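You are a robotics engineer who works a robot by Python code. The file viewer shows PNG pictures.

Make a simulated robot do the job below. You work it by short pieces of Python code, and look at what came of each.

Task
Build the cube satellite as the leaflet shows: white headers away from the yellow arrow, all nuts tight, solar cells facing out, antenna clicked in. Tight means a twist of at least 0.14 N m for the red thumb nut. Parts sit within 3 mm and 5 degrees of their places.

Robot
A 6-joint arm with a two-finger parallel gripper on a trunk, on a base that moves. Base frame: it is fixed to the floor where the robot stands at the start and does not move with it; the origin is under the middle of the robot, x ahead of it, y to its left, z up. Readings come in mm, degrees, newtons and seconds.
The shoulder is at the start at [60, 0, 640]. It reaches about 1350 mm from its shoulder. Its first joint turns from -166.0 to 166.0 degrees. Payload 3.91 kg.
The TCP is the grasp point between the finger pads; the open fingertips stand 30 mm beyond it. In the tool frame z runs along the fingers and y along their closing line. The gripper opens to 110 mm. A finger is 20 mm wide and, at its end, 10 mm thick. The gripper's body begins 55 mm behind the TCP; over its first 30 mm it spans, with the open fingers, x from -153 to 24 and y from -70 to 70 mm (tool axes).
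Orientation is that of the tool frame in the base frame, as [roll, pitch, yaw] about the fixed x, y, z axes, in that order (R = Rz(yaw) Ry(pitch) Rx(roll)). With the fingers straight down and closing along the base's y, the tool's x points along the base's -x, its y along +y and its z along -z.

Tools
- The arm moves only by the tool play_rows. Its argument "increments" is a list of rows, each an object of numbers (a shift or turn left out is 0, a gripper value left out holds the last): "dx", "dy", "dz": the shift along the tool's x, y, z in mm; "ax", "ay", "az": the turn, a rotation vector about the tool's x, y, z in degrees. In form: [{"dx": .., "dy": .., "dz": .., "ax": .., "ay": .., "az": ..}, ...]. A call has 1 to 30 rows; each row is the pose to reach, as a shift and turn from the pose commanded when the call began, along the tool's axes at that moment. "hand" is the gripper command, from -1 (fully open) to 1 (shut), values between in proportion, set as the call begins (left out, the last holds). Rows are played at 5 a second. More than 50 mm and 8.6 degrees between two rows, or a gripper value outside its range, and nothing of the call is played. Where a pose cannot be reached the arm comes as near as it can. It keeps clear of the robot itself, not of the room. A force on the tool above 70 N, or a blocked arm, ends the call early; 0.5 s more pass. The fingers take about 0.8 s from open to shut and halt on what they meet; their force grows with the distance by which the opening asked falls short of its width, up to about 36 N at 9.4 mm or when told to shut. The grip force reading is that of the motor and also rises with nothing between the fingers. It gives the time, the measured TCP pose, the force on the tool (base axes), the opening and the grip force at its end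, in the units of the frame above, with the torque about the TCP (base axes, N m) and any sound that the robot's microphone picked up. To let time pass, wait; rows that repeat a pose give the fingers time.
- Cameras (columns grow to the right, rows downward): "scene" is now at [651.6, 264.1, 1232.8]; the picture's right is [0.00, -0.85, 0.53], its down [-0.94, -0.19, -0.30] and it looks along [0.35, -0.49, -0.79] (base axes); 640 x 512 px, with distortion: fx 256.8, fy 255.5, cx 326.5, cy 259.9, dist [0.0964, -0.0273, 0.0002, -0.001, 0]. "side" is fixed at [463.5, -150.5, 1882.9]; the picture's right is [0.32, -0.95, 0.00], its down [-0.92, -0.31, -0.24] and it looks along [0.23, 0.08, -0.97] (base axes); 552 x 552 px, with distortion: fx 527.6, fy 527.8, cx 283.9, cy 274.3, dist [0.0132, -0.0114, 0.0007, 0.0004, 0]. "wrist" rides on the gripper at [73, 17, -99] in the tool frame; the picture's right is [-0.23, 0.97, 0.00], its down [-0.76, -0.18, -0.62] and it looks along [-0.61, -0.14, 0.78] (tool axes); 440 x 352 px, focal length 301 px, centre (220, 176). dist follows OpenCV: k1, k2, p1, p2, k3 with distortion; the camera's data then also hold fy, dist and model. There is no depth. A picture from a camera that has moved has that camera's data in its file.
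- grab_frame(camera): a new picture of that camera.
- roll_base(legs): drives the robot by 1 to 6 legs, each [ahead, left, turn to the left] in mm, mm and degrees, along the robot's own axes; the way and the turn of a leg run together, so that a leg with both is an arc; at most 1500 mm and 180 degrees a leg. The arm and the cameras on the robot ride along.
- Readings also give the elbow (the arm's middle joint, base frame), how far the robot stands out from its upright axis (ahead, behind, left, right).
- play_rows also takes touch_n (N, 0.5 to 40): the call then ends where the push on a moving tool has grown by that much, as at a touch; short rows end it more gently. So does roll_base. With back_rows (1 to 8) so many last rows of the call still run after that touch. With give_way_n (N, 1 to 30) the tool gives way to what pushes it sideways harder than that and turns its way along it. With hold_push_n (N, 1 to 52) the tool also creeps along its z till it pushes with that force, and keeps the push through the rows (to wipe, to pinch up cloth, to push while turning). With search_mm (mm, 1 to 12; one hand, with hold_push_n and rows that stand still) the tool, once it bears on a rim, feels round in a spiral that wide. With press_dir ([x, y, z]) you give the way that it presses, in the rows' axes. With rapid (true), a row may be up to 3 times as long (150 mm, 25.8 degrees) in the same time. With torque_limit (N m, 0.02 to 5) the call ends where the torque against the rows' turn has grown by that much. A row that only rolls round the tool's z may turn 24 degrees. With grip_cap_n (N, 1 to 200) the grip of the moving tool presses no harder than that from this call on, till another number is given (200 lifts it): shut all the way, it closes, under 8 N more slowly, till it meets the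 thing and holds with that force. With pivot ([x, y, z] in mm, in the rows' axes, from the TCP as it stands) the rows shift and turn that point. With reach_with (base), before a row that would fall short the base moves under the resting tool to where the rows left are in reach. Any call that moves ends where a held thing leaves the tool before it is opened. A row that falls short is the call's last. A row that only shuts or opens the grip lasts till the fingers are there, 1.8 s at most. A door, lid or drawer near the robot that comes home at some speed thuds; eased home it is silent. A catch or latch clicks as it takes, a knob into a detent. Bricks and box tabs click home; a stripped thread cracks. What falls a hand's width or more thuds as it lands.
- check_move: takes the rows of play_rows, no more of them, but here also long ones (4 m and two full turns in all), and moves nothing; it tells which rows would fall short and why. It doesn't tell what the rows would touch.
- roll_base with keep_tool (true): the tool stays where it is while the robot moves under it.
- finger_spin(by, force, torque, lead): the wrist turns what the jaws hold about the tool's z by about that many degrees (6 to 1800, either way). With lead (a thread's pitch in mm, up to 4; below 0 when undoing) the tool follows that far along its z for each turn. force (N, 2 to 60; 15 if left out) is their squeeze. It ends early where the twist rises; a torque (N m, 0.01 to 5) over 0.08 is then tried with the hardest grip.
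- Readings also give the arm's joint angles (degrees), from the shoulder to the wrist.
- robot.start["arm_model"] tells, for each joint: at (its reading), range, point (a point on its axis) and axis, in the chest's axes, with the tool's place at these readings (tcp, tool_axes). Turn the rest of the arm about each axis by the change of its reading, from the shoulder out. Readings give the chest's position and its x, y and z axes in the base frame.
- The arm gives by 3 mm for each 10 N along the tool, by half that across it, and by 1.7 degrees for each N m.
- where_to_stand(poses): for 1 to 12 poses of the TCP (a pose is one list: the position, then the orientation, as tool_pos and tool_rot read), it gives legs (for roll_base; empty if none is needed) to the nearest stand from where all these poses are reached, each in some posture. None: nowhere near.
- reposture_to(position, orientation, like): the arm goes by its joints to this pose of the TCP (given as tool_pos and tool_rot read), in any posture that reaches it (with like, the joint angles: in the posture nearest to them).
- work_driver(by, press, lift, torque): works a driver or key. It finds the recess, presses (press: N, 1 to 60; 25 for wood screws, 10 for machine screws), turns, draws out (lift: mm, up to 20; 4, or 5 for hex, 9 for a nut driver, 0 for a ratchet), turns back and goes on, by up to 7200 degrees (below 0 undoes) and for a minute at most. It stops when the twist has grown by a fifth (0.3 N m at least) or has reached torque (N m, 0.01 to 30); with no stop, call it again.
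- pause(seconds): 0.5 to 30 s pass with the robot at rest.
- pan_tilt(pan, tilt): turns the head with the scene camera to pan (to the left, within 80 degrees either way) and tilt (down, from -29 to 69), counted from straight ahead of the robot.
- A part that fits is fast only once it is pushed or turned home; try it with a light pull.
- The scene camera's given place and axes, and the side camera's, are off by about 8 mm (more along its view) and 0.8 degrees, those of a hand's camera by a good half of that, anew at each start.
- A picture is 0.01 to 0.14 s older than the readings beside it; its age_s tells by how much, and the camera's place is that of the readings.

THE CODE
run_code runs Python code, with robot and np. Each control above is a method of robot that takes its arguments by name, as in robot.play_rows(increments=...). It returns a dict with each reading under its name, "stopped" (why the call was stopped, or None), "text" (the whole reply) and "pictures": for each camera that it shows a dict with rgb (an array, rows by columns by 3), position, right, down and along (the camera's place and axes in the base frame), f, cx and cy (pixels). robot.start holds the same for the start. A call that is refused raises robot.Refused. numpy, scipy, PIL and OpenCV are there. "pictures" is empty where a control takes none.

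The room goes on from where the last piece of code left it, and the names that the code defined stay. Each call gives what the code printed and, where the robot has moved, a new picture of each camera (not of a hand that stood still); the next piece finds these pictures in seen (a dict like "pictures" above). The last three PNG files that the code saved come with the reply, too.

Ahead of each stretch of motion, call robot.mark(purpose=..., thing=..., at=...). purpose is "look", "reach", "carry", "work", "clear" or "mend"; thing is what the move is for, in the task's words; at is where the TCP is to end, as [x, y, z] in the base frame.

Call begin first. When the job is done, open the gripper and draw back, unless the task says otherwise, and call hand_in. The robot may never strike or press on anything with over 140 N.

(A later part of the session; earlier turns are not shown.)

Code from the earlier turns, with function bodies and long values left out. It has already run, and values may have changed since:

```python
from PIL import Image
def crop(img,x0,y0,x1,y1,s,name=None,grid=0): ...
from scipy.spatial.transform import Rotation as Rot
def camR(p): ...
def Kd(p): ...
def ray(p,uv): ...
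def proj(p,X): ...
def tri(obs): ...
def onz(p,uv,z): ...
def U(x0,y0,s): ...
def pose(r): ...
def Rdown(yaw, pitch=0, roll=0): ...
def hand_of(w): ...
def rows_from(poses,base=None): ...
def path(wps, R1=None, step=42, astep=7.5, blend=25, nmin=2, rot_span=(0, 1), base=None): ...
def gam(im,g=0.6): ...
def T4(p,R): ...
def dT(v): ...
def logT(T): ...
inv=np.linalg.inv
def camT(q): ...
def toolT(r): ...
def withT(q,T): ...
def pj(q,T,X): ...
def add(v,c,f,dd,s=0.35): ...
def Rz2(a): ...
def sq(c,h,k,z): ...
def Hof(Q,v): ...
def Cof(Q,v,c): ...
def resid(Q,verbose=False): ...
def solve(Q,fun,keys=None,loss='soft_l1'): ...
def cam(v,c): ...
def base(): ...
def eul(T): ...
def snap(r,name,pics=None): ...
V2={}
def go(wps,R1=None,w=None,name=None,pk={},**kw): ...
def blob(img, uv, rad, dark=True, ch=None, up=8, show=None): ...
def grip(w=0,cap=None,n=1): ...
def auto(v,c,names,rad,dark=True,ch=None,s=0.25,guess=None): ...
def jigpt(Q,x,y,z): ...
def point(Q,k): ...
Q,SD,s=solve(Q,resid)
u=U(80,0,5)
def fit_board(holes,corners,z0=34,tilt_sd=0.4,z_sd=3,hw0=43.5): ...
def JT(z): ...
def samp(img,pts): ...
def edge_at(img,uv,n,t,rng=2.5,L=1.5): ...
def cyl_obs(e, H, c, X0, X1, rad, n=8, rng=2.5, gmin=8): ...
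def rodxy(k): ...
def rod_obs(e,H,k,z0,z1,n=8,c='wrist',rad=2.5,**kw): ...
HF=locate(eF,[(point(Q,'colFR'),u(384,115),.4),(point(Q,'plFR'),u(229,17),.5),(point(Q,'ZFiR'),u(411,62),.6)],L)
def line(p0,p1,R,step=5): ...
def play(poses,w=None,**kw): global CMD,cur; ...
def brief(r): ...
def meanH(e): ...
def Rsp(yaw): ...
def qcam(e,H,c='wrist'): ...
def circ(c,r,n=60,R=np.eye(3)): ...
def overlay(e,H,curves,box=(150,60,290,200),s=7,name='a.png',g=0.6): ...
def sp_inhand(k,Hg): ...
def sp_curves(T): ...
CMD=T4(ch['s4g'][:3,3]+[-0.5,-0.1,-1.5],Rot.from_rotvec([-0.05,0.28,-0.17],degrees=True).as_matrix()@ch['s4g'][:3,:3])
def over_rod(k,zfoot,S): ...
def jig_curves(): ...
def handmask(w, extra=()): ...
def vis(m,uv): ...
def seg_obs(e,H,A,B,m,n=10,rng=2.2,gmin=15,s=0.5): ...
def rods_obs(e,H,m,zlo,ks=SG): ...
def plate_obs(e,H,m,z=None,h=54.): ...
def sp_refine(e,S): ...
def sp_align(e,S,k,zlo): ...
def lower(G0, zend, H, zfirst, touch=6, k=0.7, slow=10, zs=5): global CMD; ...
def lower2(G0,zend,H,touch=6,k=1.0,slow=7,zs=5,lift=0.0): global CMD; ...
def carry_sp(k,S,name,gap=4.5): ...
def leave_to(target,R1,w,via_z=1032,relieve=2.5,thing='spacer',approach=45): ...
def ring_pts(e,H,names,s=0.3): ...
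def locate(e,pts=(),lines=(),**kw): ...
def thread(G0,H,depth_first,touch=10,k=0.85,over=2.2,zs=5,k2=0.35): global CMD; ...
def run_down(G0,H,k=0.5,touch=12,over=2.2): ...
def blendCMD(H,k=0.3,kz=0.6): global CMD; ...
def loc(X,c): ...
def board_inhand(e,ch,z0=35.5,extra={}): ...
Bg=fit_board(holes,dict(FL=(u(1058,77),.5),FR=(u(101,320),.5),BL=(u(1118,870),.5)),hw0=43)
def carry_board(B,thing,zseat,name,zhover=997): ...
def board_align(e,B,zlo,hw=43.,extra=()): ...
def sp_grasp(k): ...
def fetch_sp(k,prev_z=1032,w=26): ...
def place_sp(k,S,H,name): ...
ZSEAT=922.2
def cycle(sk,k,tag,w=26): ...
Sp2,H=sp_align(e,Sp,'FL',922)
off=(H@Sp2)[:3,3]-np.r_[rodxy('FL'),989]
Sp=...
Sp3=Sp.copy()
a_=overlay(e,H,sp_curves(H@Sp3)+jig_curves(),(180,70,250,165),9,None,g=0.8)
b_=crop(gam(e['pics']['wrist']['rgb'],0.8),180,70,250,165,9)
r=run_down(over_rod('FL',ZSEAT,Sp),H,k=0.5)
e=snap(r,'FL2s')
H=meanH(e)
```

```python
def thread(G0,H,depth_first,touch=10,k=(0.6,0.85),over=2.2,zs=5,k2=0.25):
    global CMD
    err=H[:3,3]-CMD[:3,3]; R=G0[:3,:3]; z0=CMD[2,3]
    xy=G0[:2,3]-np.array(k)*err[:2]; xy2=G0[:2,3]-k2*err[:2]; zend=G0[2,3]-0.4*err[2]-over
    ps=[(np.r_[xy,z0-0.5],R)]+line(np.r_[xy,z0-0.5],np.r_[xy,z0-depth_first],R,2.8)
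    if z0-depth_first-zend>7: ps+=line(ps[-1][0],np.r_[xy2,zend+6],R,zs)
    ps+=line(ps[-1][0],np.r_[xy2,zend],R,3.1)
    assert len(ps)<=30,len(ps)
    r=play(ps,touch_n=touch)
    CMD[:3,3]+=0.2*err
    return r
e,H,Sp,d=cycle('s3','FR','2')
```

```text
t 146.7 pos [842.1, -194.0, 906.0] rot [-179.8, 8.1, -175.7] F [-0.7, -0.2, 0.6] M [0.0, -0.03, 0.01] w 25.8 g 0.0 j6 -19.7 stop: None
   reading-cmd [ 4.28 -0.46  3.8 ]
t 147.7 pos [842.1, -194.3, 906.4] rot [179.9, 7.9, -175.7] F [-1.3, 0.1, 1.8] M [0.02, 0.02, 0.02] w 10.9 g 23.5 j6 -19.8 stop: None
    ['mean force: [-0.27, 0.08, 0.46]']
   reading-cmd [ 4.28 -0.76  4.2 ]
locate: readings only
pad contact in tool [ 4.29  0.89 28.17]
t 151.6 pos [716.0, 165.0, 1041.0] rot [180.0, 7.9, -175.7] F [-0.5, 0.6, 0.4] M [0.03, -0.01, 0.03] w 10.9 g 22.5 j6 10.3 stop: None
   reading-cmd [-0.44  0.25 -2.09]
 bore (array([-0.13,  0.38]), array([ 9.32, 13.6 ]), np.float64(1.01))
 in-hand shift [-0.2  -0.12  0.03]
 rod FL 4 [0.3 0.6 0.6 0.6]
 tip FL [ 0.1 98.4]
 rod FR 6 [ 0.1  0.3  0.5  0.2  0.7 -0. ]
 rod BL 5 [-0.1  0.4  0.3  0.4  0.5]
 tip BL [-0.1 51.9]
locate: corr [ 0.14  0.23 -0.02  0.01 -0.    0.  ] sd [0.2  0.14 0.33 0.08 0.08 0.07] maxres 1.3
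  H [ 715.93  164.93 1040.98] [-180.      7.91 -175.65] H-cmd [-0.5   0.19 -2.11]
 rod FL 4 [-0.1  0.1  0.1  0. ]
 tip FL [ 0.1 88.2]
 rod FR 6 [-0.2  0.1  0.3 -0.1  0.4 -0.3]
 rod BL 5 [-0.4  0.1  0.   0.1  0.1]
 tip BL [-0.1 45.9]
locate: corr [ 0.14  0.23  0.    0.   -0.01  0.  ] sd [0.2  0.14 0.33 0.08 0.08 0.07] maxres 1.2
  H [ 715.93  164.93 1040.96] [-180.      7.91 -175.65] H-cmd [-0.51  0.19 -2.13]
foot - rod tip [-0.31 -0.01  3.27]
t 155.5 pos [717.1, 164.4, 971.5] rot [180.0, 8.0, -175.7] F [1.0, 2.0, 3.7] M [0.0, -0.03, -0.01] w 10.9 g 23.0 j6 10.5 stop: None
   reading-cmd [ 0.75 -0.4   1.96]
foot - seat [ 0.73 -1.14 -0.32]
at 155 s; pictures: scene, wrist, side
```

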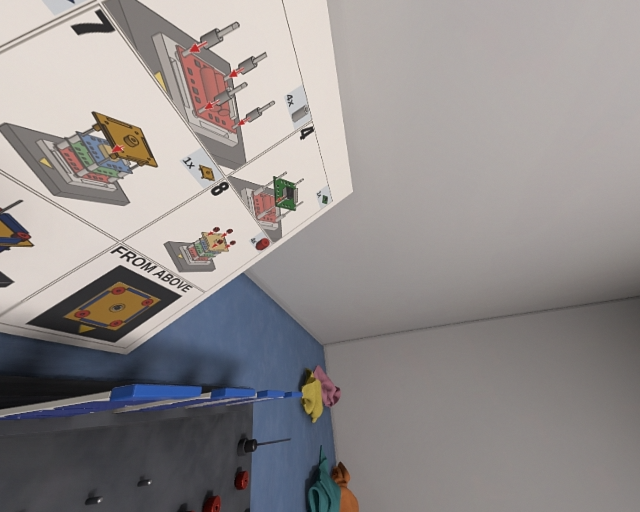

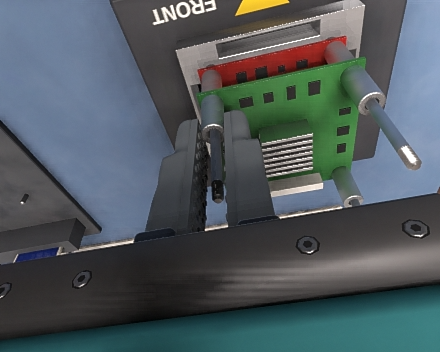

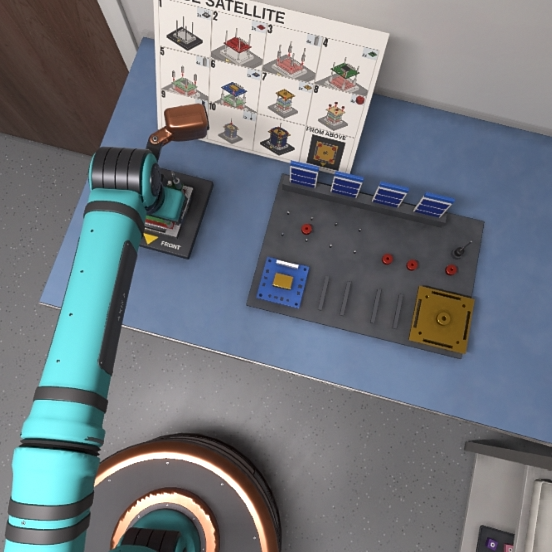

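```python
g=np.r_[Q['bl'][:2],Q['zb'][0]+33.8]
ps=leave_to(g,Rdown(Q['bl'][2]),48)
robot.mark(purpose='reach',thing='blue board',at=g.tolist())
r=play(ps,w=48)
r=grip(0,cap=30); e=snap(r,'blg'); Hg=meanH(e); print(Hg[:3,3],eul(Hg))
crop(e['pics']['wrist']['rgb'],80,0,340,220,5,'a.png',10)
print(board_inhand(e,[-0.5,-0.5,1]))
```

```text
t 158.8 pos [690.2, -82.4, 903.2] rot [-179.6, 0.0, -175.2] F [0.4, -0.2, 0.2] M [0.0, 0.0, 0.03] w 48.0 g 0.1 j6 -12.2 stop: None
   reading-cmd [ 3.88 -0.91  2.06]
t 159.6 pos [689.0, -82.1, 902.1] rot [-179.8, -0.1, -175.1] F [-0.3, 0.4, 0.5] M [0.02, -0.03, 0.02] w 34.8 g 27.1 j6 -12.1 stop: None
    ['mean force: [-0.12, -0.23, 0.46]']
   reading-cmd [ 2.68 -0.61  0.96]
[689.06 -82.01 902.72] [-179.72   -0.07 -175.06]
FL (array([275.72,  31.69]), array([12.87, 14.82]), np.float64(1.0153131312945782))
FR (array([118.84,  70.36]), array([10.58, 13.52]), np.float64(1.0184416483771195))
{'FL': (array([275.72,  31.69]), 0.15), 'FR': (array([118.84,  70.36]), 0.15)}
at 160 s; pictures: scene, wrist, side, a.png
```

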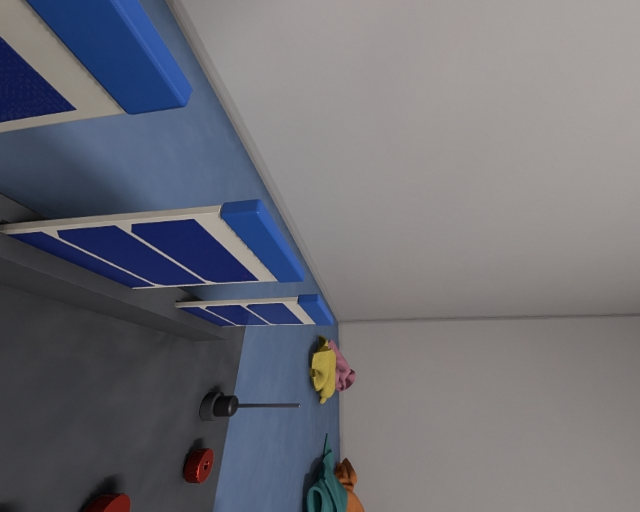

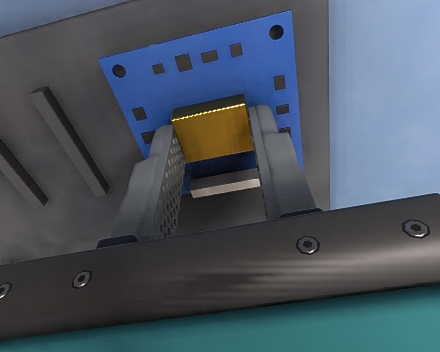

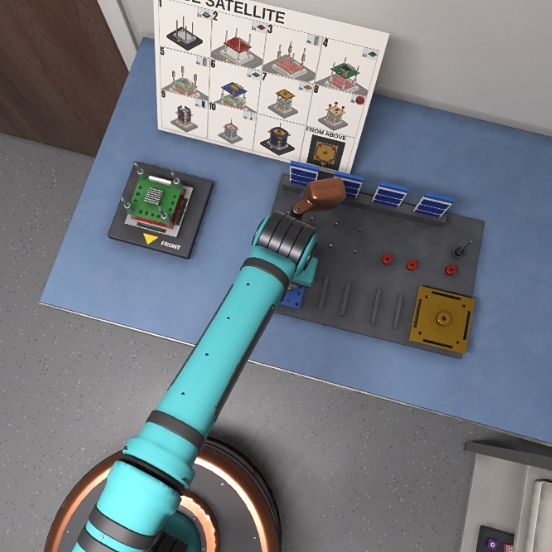

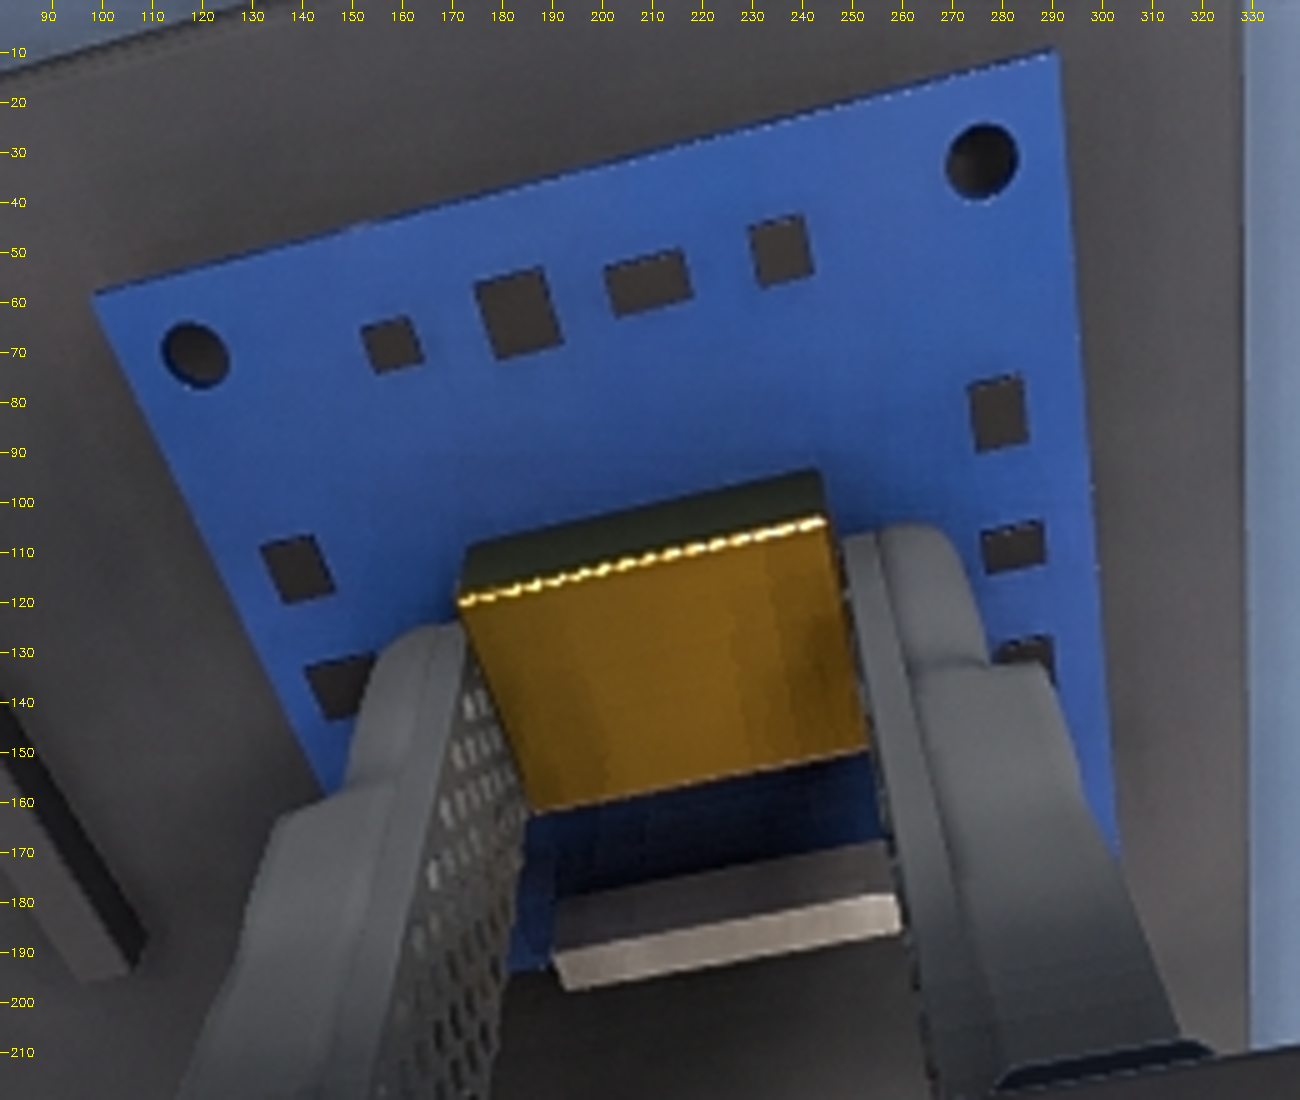

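```python
holes=board_inhand(e,[-0.5,-0.5,1])
Bb=fit_board(holes,dict(FL=(u(1056,49),.5),FR=(u(92,297),.5)),hw0=43,tilt_sd=0.2)
print('from pick',(inv(Hg)@np.r_[Q['bl'][:2],Q['zb'][0],1])[:3])
blendCMD(Hg,0.1,0.2)
ZB=922.2+25+2.8
e=carry_board(Bb,'blue board',ZB,'blh',zhover=998)
H=board_align(e,Bb,948)
print(board_inhand(e,[-0.5,-0.5,1]))
_=overlay(e,H,jig_curves(),(80,0,340,200),5,g=0.8)
```

```text
FL (array([275.72,  31.69]), array([12.87, 14.82]), np.float64(1.0153131312945782))
FR (array([118.84,  70.36]), array([10.58, 13.52]), np.float64(1.0184416483771195))
res [-0.03 -0.21  0.1   0.11  0.16  0.58 -0.38 -0.21  0.06 -0.05 -0.64 -0.02] 
x [-2.38 -0.01 -1.92  0.01 -0.01 -0.12 42.96] sd [0.06 0.06 0.23 0.2  0.2  0.08 0.1 ]
from pick [ 2.64  0.92 35.37]
t 163.3 pos [753.1, 202.3, 1034.5] rot [-179.7, 0.1, -175.9] F [-0.7, 1.1, -1.7] M [0.01, 0.01, 0.01] w 34.8 g 27.0 j6 12.4 stop: None
   reading-cmd [ 0.66 -0.94  0.58]
 edge FR BR [-0.   0.   0.9]
locate: corr [-0.    0.14  0.04 -0.01 -0.    0.  ] sd [0.6  0.38 0.59 0.08 0.08 0.08] maxres 0.9
  H [ 753.1   202.61 1033.99] [-179.72    0.04 -175.89] H-cmd [ 0.66 -0.63  0.07]
 edge FR BR [-0.2 -0.2  0.7]
locate: corr [-0.    0.14  0.04 -0.01 -0.    0.  ] sd [0.6  0.38 0.59 0.08 0.08 0.08] maxres 0.9
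  H [ 753.1   202.61 1033.99] [-179.72    0.04 -175.89] H-cmd [ 0.66 -0.63  0.07]
part in jig frame [ 0.65 -0.85  9.06 -0.26 -0.05  0.27]
FL (array([275.75,  31.81]), array([12.86, 15.54]), np.float64(1.0141155359114478))
FR (array([118.76,  70.54]), array([11.96, 14.5 ]), np.float64(1.016536518386628))
{'FL': (array([275.75,  31.81]), 0.15), 'FR': (array([118.76,  70.54]), 0.15)}
at 163 s; pictures: scene, wrist, side, a.png
```

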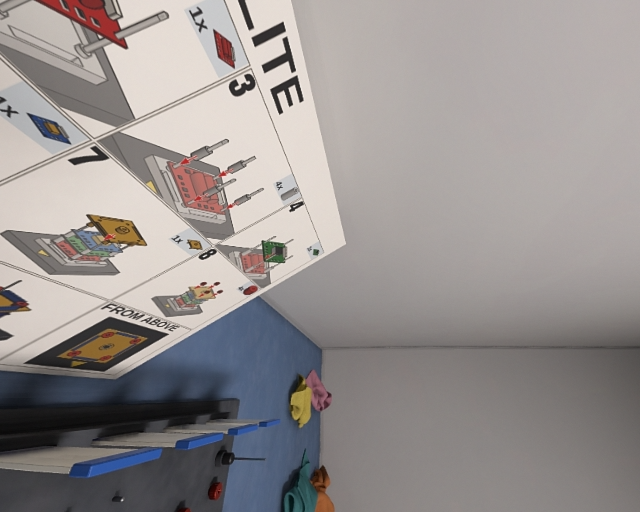

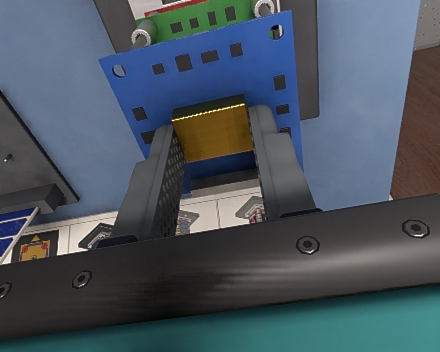

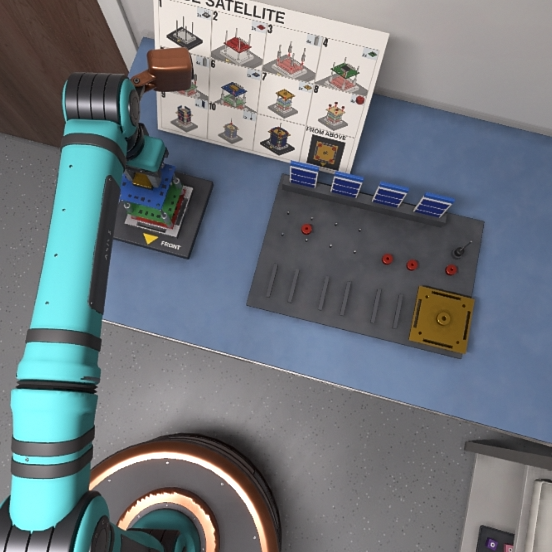

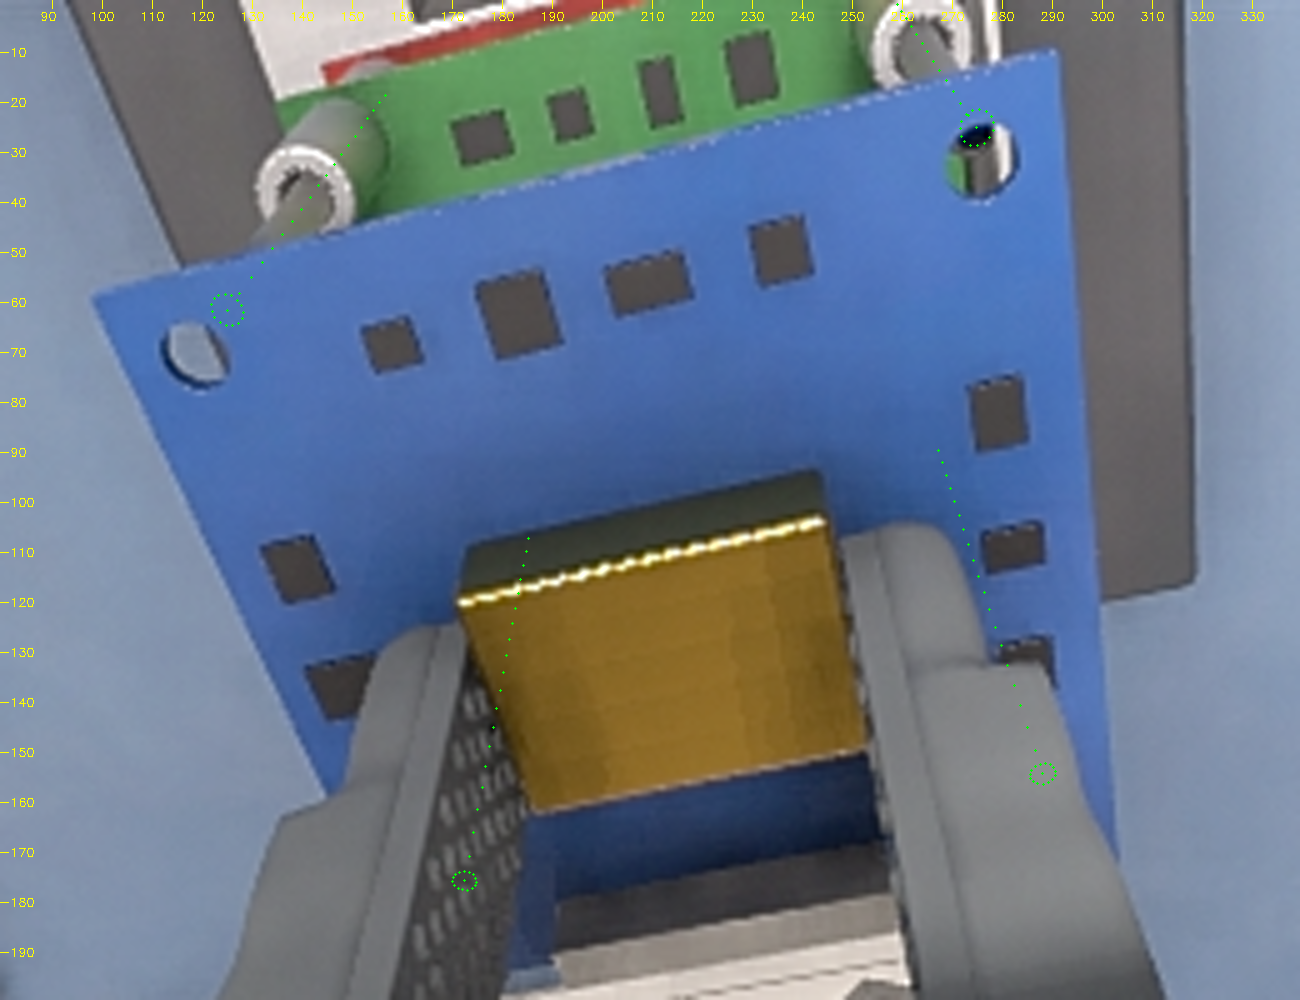

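```python
import io,contextlib
def quiet(f,*a,**k):
    with contextlib.redirect_stdout(io.StringIO()): return f(*a,**k)
ZJ=Q['zar'][0]
def hov(name,zlo):
    e=V2[name];H=meanH(e) if name not in('F',) else HF
    m=handmask(e['r']['width'],[np.vstack(sp_curves(Sp))])
    if name!='F':
        for it in range(2): H=quiet(lambda:locate(e,(),rods_obs(e,H,m,zlo)+plate_obs(e,H,m)))
    return e,H,m
views=[hov(n,z) for n,z in(('BR1h',893),('BL1h',919),('FL1h',919),('FR1h',919),('BL2h',922),('FL2h',922),('FR2h',922))]
e_,H_,m_=views[2]; q_=qcam(e_,H_)
for uv in((279.5,128.5),(134.5,157.5)):
    X=onz(q_,uv,ZJ); print(Rz2(-Q['jig'][2])@(X[:2]-Q['jig'][:2]))
JR=dict(B=86.,F=-86.,L=86.,R=-86.)
def jig_edges(JR):
    return {'B':((JR['B'],-70),(JR['B'],70)),'F':((JR['F'],-70),(JR['F'],70)),'L':((-70,JR['L']),(70,JR['L'])),'R':((-70,JR['R']),(70,JR['R']))}
```

```text
[81.09 83.41]
[ 81.08 -82.2 ]
at 163 s; pictures: none, as the robot has not moved
```

```python
JR=dict(B=82.,F=-82.,L=83.,R=-83.)
def jig_obs(e,H,m,sides='BLR',n=14,s=0.6):
    out={}
    for k,(a,b) in jig_edges(JR).items():
        if k in sides: out[k]=seg_obs(e,H,jigpt(Q,*a,ZJ),jigpt(Q,*b,ZJ),m,n,rng=2.5,gmin=20,s=s)
    return out
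for it in range(2):
    acc={k:[] for k in 'BLR'}
    for e_,H_,m_ in views:
        q_=qcam(e_,H_)
        for k,o in jig_obs(e_,H_,m_).items():
            v=[(Rz2(-Q['jig'][2])@(onz(q_,a['uv'],ZJ)[:2]-Q['jig'][:2]))[0 if k=='B' else 1] for a in o]
            if len(v)>2: acc[k].append(np.median(v))
    print({k:np.round(v,2) for k,v in acc.items()})
    for k in acc: JR[k]=float(np.median(acc[k]))
def board_align(e,B,zlo,hw=43.,extra=()):
    H=meanH(e); m=handmask(e['r']['width'],[np.array([(B@[x,y,z,1])[:3] for x in(-hw,hw) for y in(-hw,hw) for z in(0,-3)])]+list(extra))
    for it in range(2):
        jo=jig_obs(e,H,m,n=30); print({k:np.round([a['off'] for a in o],1) for k,o in jo.items()})
        H=locate(e,(),rods_obs(e,H,m,zlo)+plate_obs(e,H,m)+sum(jo.values(),[]))
    print('part in jig frame',logT(inv(JT(989))@H@B)); return H
quiet(print); 
Hc=board_align(V2['grh'],Bg,919)
H=board_align(e,Bb,942)
```

```text
{'B': array([83.11, 83.32, 82.76, 83.01, 79.55]), 'L': array([84.6 , 84.41, 83.61, 84.25, 84.57, 83.64]), 'R': array([-83.86, -83.1 , -83.12, -83.9 , -82.76, -83.07, -83.75])}
{'B': array([83.11, 83.32, 82.77, 83.01]), 'L': array([84.61, 84.42, 83.58, 84.24, 84.56, 83.64]), 'R': array([-83.86, -83.1 , -83.12, -83.9 , -82.76, -83.07, -83.75])}
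{'B': array([], dtype=float64), 'L': array([1.1, 1.1, 1.2, 1.3, 1.4, 1.4, 1.2, 1. , 1. , 1.1, 1.2, 1.2, 1.3, 1.3, 1.1, 0.9, 0.9, 0.9, 1. ]), 'R': array([0.7, 0.7, 0.7, 0.8, 0.7, 0.7, 0.7, 0.7])}
 rod FL 2 [0.7 1.3]
 rod FR 3 [-0.3 -0.4 -0.2]
 edge FR BR [0.1 0.  0. ]
 edge BL FL [-1.]
locate: corr [ 0.49  0.28 -0.55 -0.13  0.01 -0.02] sd [0.18 0.22 0.32 0.08 0.08 0.08] maxres 1.5
  H [ 750.18  203.36 1032.9 ] [-179.89   -0.06 -176.02] H-cmd [-0.22  0.21 -0.33]
{'B': array([], dtype=float64), 'L': array([-0. ,  0.1,  0.1,  0.2,  0.3,  0.4,  0.1, -0.1,  0. ,  0. ,  0.1,  0.2,  0.3,  0.3,  0. , -0.1, -0.1, -0. ,  0.1]), 'R': array([0.1, 0.1, 0.1, 0.2, 0.1, 0.1, 0.1, 0.1])}
 rod FL 3 [ 0.  -0.   0.1]
 rod FR 2 [-0.2 -0.2]
 edge FR BR [-0.6 -0.5 -0.6]
locate: corr [ 0.57  0.34 -0.55 -0.12  0.01 -0.02] sd [0.19 0.19 0.32 0.07 0.08 0.08] maxres 0.8
  H [ 750.1   203.41 1032.89] [-179.87   -0.05 -176.02] H-cmd [-0.3   0.26 -0.34]
part in jig frame [-0.33  0.27  7.66 -0.01  0.08  0.19]
{'B': array([], dtype=float64), 'L': array([1.6, 1.6, 1.6, 1.3, 1.2, 1.2, 1.3, 1.4, 1.4, 1.5, 1.4, 1.2, 1. , 1.1, 1.1, 1.1, 1.2, 1.2]), 'R': array([0.8, 0.8, 0.8, 0.8, 0.8, 0.8, 0.8])}
 edge FR BR [-0.   0.   0.9]
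locate: corr [-0.01  0.74 -0.6  -0.04  0.   -0.01] sd [0.6  0.28 0.34 0.08 0.08 0.08] maxres 1.1
  H [ 753.06  203.21 1034.62] [-179.76    0.03 -175.88] H-cmd [ 0.62 -0.03  0.7 ]
{'B': array([], dtype=float64), 'L': array([ 0.2,  0.2,  0.3,  0.2,  0. , -0.1, -0. ,  0. ,  0.1,  0.1,  0.2,  0.2, -0. , -0.1, -0.1, -0.1, -0.1,  0. ,  0.1]), 'R': array([0. , 0. , 0. , 0. , 0. , 0. , 0.1])}
 edge FR BR [-0.9 -0.8  0.1]
locate: corr [-0.    0.74 -0.61 -0.04  0.   -0.01] sd [0.6  0.28 0.33 0.08 0.08 0.08] maxres 1.1
  H [ 753.06  203.22 1034.63] [-179.76    0.03 -175.88] H-cmd [ 0.62 -0.02  0.71]
part in jig frame [ 0.65 -0.22  9.71 -0.23 -0.04  0.28]
at 163 s; pictures: none, as the robot has not moved
```

```python
H[:3,3]=[752.85,203.05,1034.3]
rv=Rot.from_matrix(H[:3,:3]@CMD[:3,:3].T).as_rotvec(); print(np.degrees(rv)); CMD[:3,:3]=Rot.from_rotvec(rv*0.7).as_matrix()@CMD[:3,:3]
G=JT(ZB)@inv(Bb); r=thread(G,H,13,touch=12,k=(0.85,0.85))
e=snap(r,'bls'); H=meanH(e); print(logT(inv(JT(ZB))@H@Bb))
```

```text
[-0.23 -0.06  0.28]
t 166.7 pos [752.3, 204.3, 985.7] rot [-179.7, 0.1, -175.9] F [1.4, 0.1, 3.2] M [-0.01, 0.02, 0.0] w 34.8 g 27.6 j6 12.5 stop: None
   reading-cmd [-0.04  1.01  2.13]
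[-0.18  0.2  -0.3  -0.31 -0.05  0.24]
at 167 s; pictures: scene, wrist, side
```

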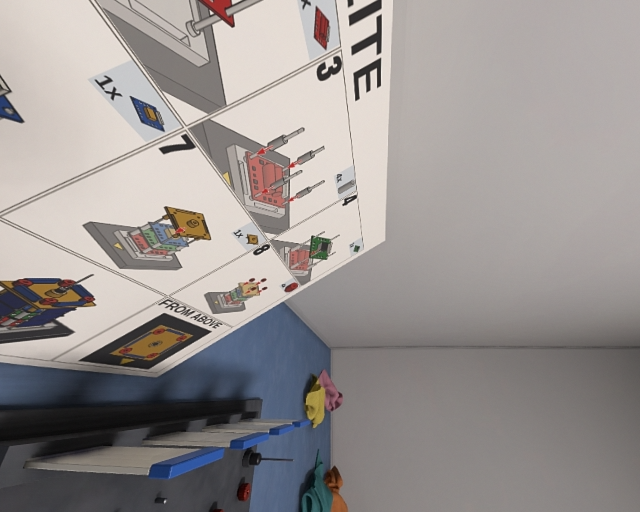

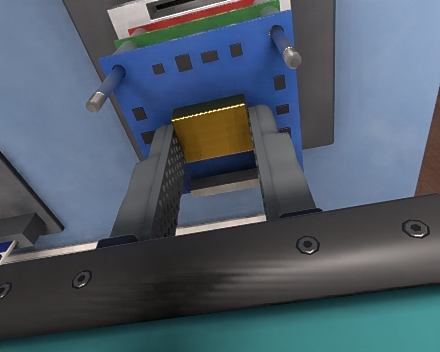

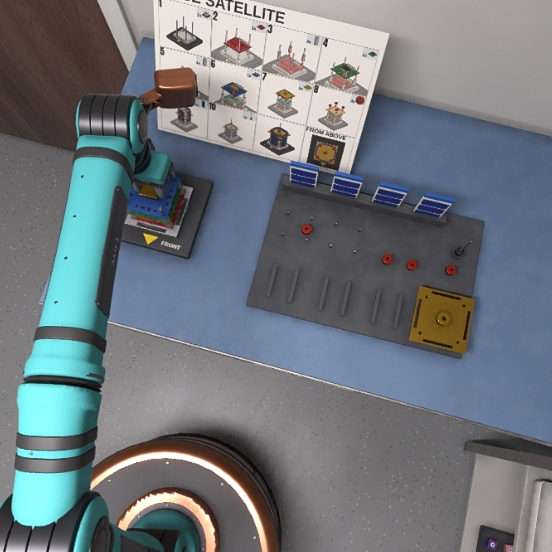

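```python
g=np.r_[Q['tp'][:2],Q['ztp'][0]+33.5]
p0,R0=base(); b=(p0+[0,0,2],R0)
ps=[b]+path([np.r_[p0[:2],1046],[735,90,1040],g+[0,25,75],g+[0,0,26]],Rdown(Q['tp'][2]),base=b,blend=30)
robot.mark(purpose='reach',thing='top plate',at=g.tolist())
r=play(ps,w=46); e=snap(r,'tpa'); H=meanH(e); print(H[:3,3],eul(H))
crop(e['pics']['wrist']['rgb'],60,0,360,240,4.5,'a.png',10)
```

```text
t 171.7 pos [714.6, -392.1, 943.4] rot [-179.9, -0.1, -175.0] F [-0.5, -0.1, 0.8] M [0.01, -0.02, -0.02] w 46.0 g 0.1 j6 -36.0 stop: None
   reading-cmd [ 1.39  0.7  -1.77]
[ 714.29 -393.09  943.6 ] [-179.91   -0.13 -174.95]
at 172 s; pictures: scene, wrist, side, a.png
```

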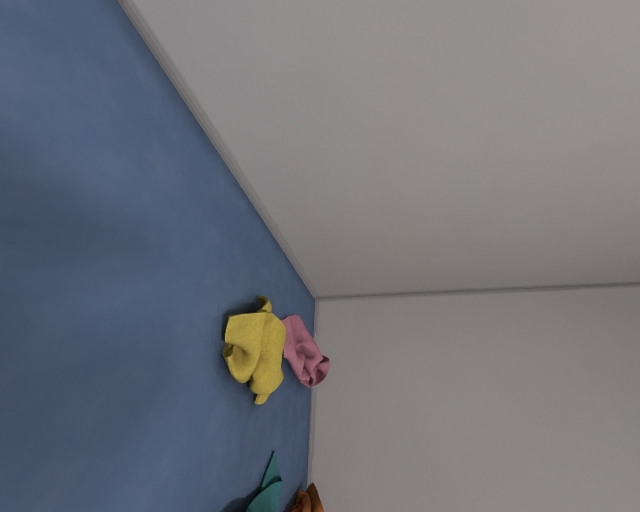

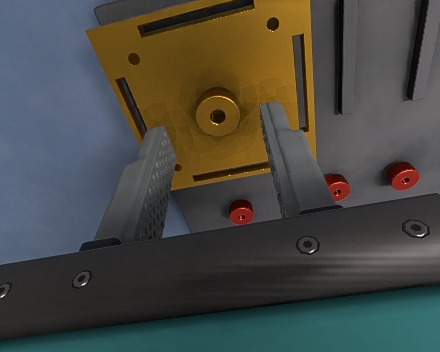

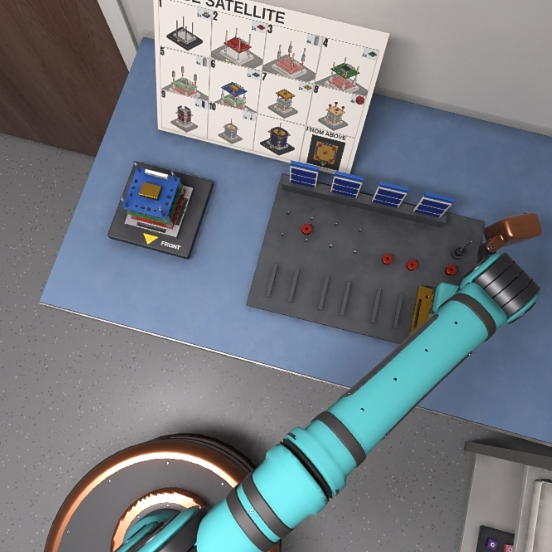

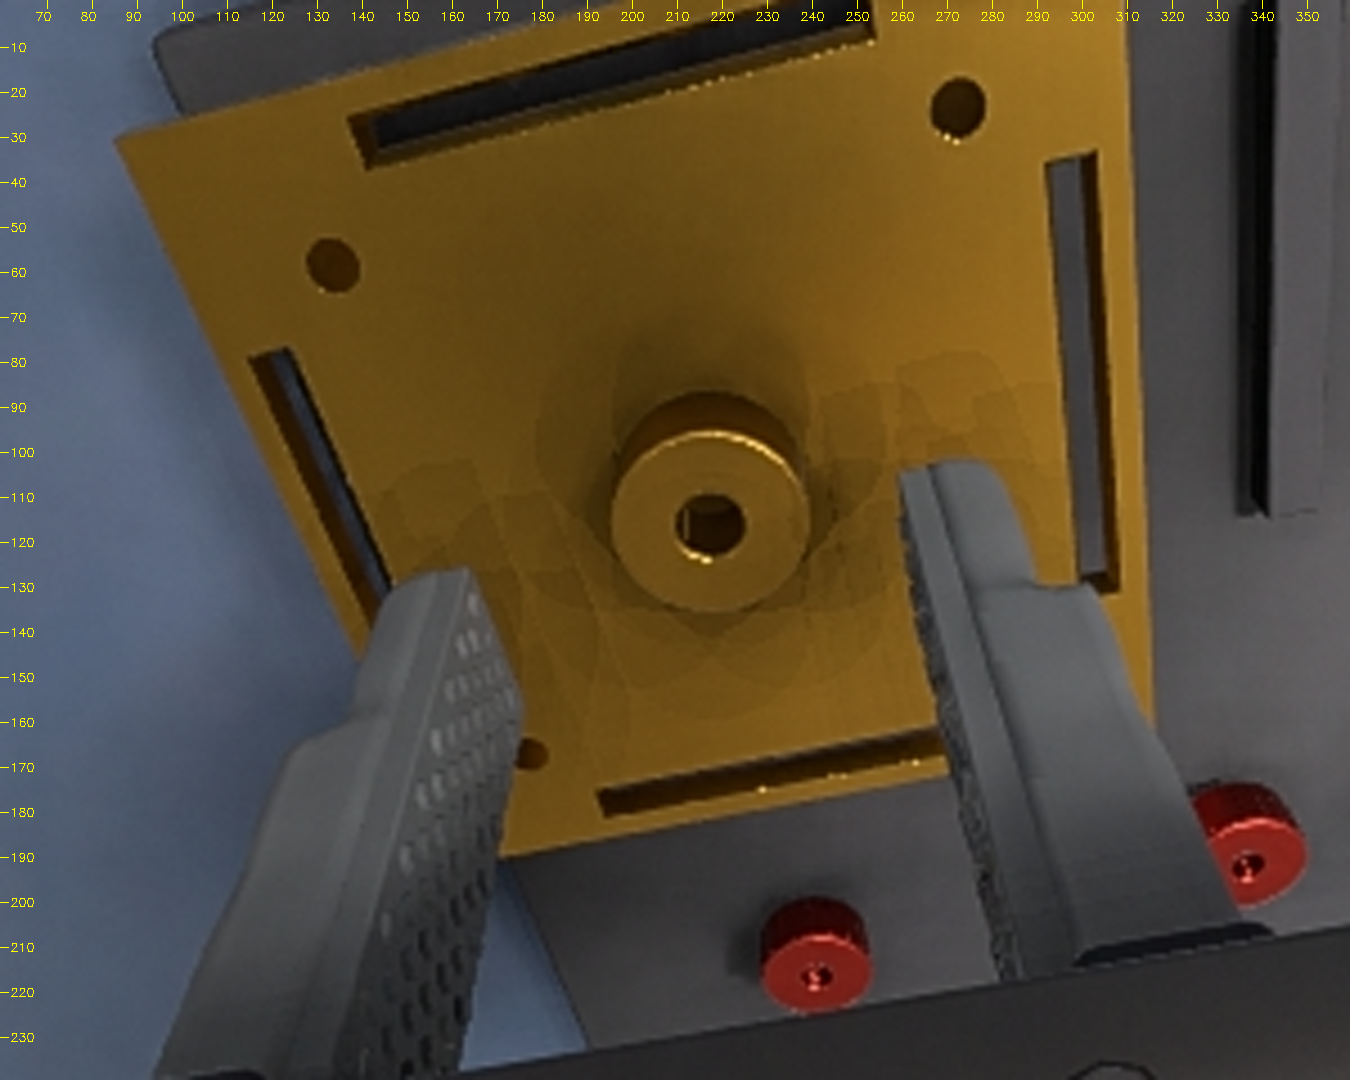

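```python
u45=U(60,0,4.5)
im=e['pics']['wrist']['rgb']
hl={k:blob(im,u45(*xy),11,True,[1,0,0]) for k,xy in dict(FL=(958,108),FR=(333,265)).items()}; print(hl)
Tp=fit_board({**{k:(v[0],.15) for k,v in hl.items()},'BR':(u45(528,754),.6)},dict(FR=(u45(115,139),.5)),z0=58,hw0=54,tilt_sd=0.15)
Wp=H@Tp; print(Wp[:3,3],eul(Wp))
q_=qcam(e,np.eye(4))
def on_part(uv,T,z=0,q=None):
    q=q_ if q is None else q
    v=ray(q,uv); Ti=inv(T); o=(Ti@np.r_[q['position'],1])[:3]; v=Ti[:3,:3]@v; return o+v*(z-o[2])/v[2]
for nm,xy in dict(Fo=(347,118),Fi=(368,171),Fi2=(876,42),Lf_in=(1045,162),Lf_out=(1098,150),Lb_out=(1120,592),Rf_out=(247,357),Rf_in=(289,346),B_in=(597,791),B_out=(604,819)).items(): print(nm,on_part(u45(*xy),Tp))
for z in(8,10,11,12,14): print(z,'bore',on_part(u45(710,527),Tp,z),'left',on_part(u45(611,527),Tp,z),'right',on_part(u45(810,517),Tp,z),'bore r',on_part(u45(746,527),Tp,z))
qq=qcam(e,H)
print('nuts',onz(qq,u45(817,975),Q['zn'][0]),Q['n3'],onz(qq,u45(1248,866),Q['zn'][0]),Q['n2'],onz(qq,(406,179.5),Q['zn'][0]),Q['n1'])
crop(im,195,90,240,135,16,'a.png')
```

```text
{'FL': (array([272.47,  23.52]), array([12.05, 13.25]), np.float64(1.0148262458313877)), 'FR': (array([133.57,  58.52]), array([10.8 , 12.73]), np.float64(1.0175150117571339))}
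res [ 0.03  0.13  0.01 -0.29  0.36 -0.21 -0.35  0.6  -0.04 -0.12  0.22 -0.09] 
x [-0.69  1.61  0.67 -0.01 -0.02 -0.09 53.81] sd [0.07 0.07 0.25 0.15 0.14 0.08 0.16]
[ 713.35 -391.64  886.27] [-0.09  0.11  4.96]
Fo [-50.13 -28.39   0.  ]
Fi [-44.6  -28.24   0.  ]
Fi2 [-44.3   28.33   0.  ]
Lf_in [-28.4   44.68  -0.  ]
Lf_out [-28.31  50.46   0.  ]
Lb_out [28.68 50.21  0.  ]
Rf_out [-28.38 -50.29   0.  ]
Rf_in [-28.46 -44.86   0.  ]
B_in [ 45.13 -28.26   0.  ]
B_out [ 50.63 -28.76   0.  ]
8 bore [ 2.3  -0.65  8.  ] left [ -0.54 -12.58   8.  ] right [ 3.84 11.67  8.  ] bore r [3.34 3.69 8.  ]
10 bore [ 1.3  -0.42 10.  ] left [ -1.51 -12.2   10.  ] right [ 2.81 11.74 10.  ] bore r [ 2.32  3.86 10.  ]
11 bore [ 0.79 -0.31 11.  ] left [ -2. -12.  11.] right [ 2.29 11.77 11.  ] bore r [ 1.8   3.95 11.  ]
12 bore [ 0.29 -0.19 12.  ] left [ -2.48 -11.81  12.  ] right [ 1.78 11.81 12.  ] bore r [ 1.29  4.03 12.  ]
14 bore [-0.72  0.04 14.  ] left [ -3.45 -11.42  14.  ] right [ 0.75 11.87 14.  ] bore r [ 0.27  4.21 14.  ]
nuts [ 820.16 -387.5   871.86] [ 819.08 -387.85] [ 804.57 -311.3   871.86] [ 803.51 -312.38] [ 799.54 -260.84  871.86] [ 799.39 -262.63]
at 172 s; pictures: a.png
```

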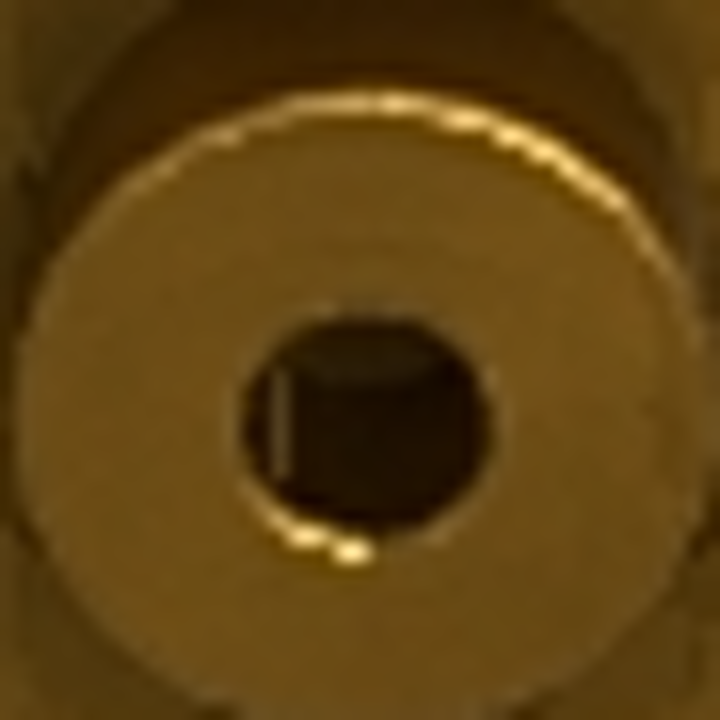

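```python
Q['tp']=np.r_[Wp[:2,3],eul(Wp)[2]]
err=H[:3,3]-CMD[:3,3]; CMD[:3,3]+=0.7*err
g=np.r_[Wp[:2,3],Wp[2,3]+33.3]
go([g],Rdown(4.96),pk=dict(step=12))
r=grip(0,cap=35); e=snap(r,'tpg'); Hg=meanH(e); print(Hg[:3,3],eul(Hg))
crop(e['pics']['wrist']['rgb'],60,0,360,240,4.5,'a.png',10)
```

```text
t 172.7 pos [713.4, -391.6, 921.2] rot [-180.0, -0.2, -175.0] F [-0.8, 0.5, 0.3] M [-0.02, -0.03, 0.0] w 46.0 g 0.0 j6 -35.9 stop: None
   reading-cmd [0.05 0.04 1.63]
t 173.2 pos [712.9, -392.3, 918.7] rot [-180.0, 0.0, -175.0] F [-0.9, -0.3, -1.2] M [-0.03, -0.01, 0.0] w 23.4 g 36.1 j6 -36.1 stop: None
    ['mean force: [-0.21, 0.42, 0.24]']
   reading-cmd [-0.45 -0.66 -0.87]
[ 712.69 -392.22  918.99] [ 179.92    0.01 -174.99]
at 173 s; pictures: scene, wrist, side, a.png
```

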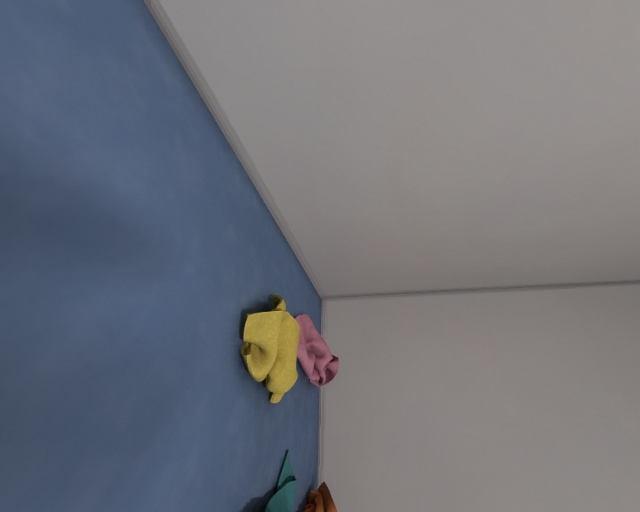

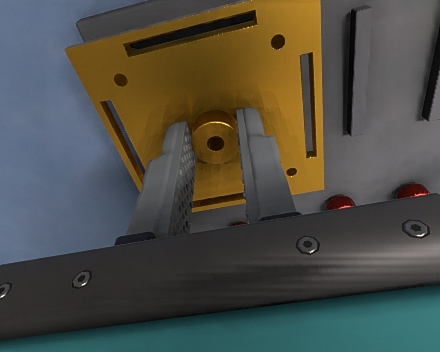

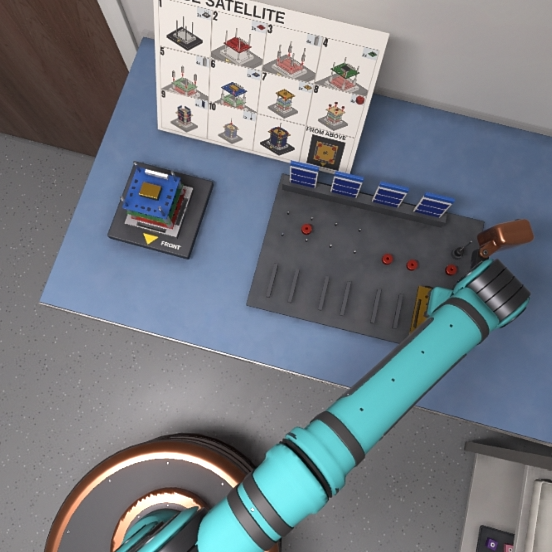

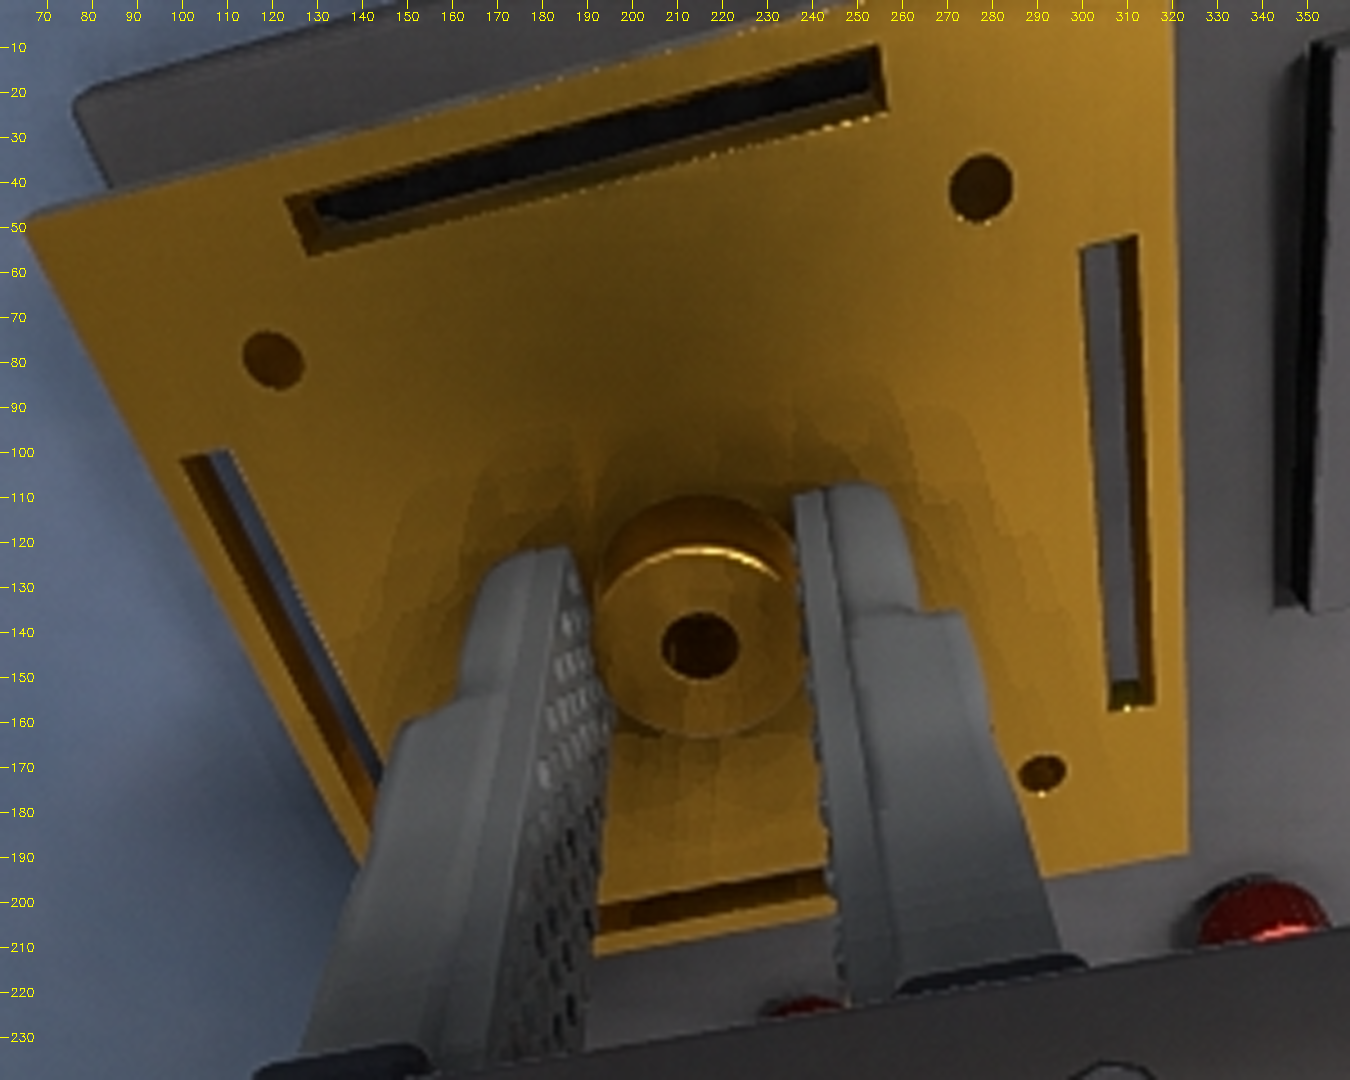

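```python
def tp_inhand(e,z0=33):
    im=e['pics']['wrist']['rgb']; hl={}
    for k,xy,rad in(('FL',(980,188),12),('FR',(273,360),12),('BL',(1042,773),8)):
        b_=blob(im,u45(*xy),rad,True,[1,0,0]); print(k,b_)
        if b_ is not None and 0.97<b_[2]<1.06: hl[k]=(b_[0],.15 if k[0]=='F' else .3)
    return hl
hl=tp_inhand(e)
Bt=fit_board(hl,dict(FR=(u45(23,220),.5),BL=(u45(1190,852),.5)),z0=33,hw0=54,tilt_sd=0.2)
ZT=949.7+28.2
e=carry_board(Bt,'top plate',ZT,'tph',zhover=989.4+28.2+5)
def Hj(e): return meanH(e)@dT(np.r_[0.28,0.26,-0.15,0,0,0])
H=Hj(e); print(tp_inhand(e)); print('part in jig frame',logT(inv(JT(989))@H@Bt))
_=overlay(e,H,jig_curves(),(40,0,400,230),3.7,g=0.7)
crop(e['pics']['side']['rgb'],100,120,225,265,8,'b.png',10)
```

```text
FL (array([277.51,  41.38]), array([13.48, 15.29]), np.float64(1.0136671517927007))
FR (array([120.22,  79.58]), array([11.62, 14.37]), np.float64(1.0159355882023984))
BL (array([291.12, 171.4 ]), array([ 7.59, 10.61]), np.float64(1.0231774961782454))
res [-0.03 -0.01  0.47 -0.61  0.34  0.23 -1.24  1.59 -0.78  0.07  0.18 -0.15 -0.04 -0.08] 
x [ 0.88 -0.06 -0.11  0.04 -0.03 -0.11 53.84] sd [0.06 0.05 0.16 0.17 0.15 0.07 0.13]
t 178.2 pos [749.3, 204.1, 1056.6] rot [-179.9, 0.0, -176.0] F [-0.2, 0.7, -1.3] M [0.0, -0.05, -0.02] w 23.3 g 35.9 j6 12.5 stop: None
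   reading-cmd [0.11 1.02 0.89]
FL (array([277.56,  41.58]), array([13.41, 15.38]), np.float64(1.013425524987256))
FR (array([120.28,  79.7 ]), array([11.51, 14.26]), np.float64(1.015827565928046))
BL (array([291.14, 171.49]), array([ 7.59, 10.46]), np.float64(1.0242127593008759))
{'FL': (array([277.56,  41.58]), 0.15), 'FR': (array([120.28,  79.7 ]), 0.15), 'BL': (array([291.14, 171.49]), 0.3)}
part in jig frame [-1.05  0.22 34.23 -0.03  0.    0.23]
at 178 s; pictures: scene, wrist, side, a.png, b.png
```

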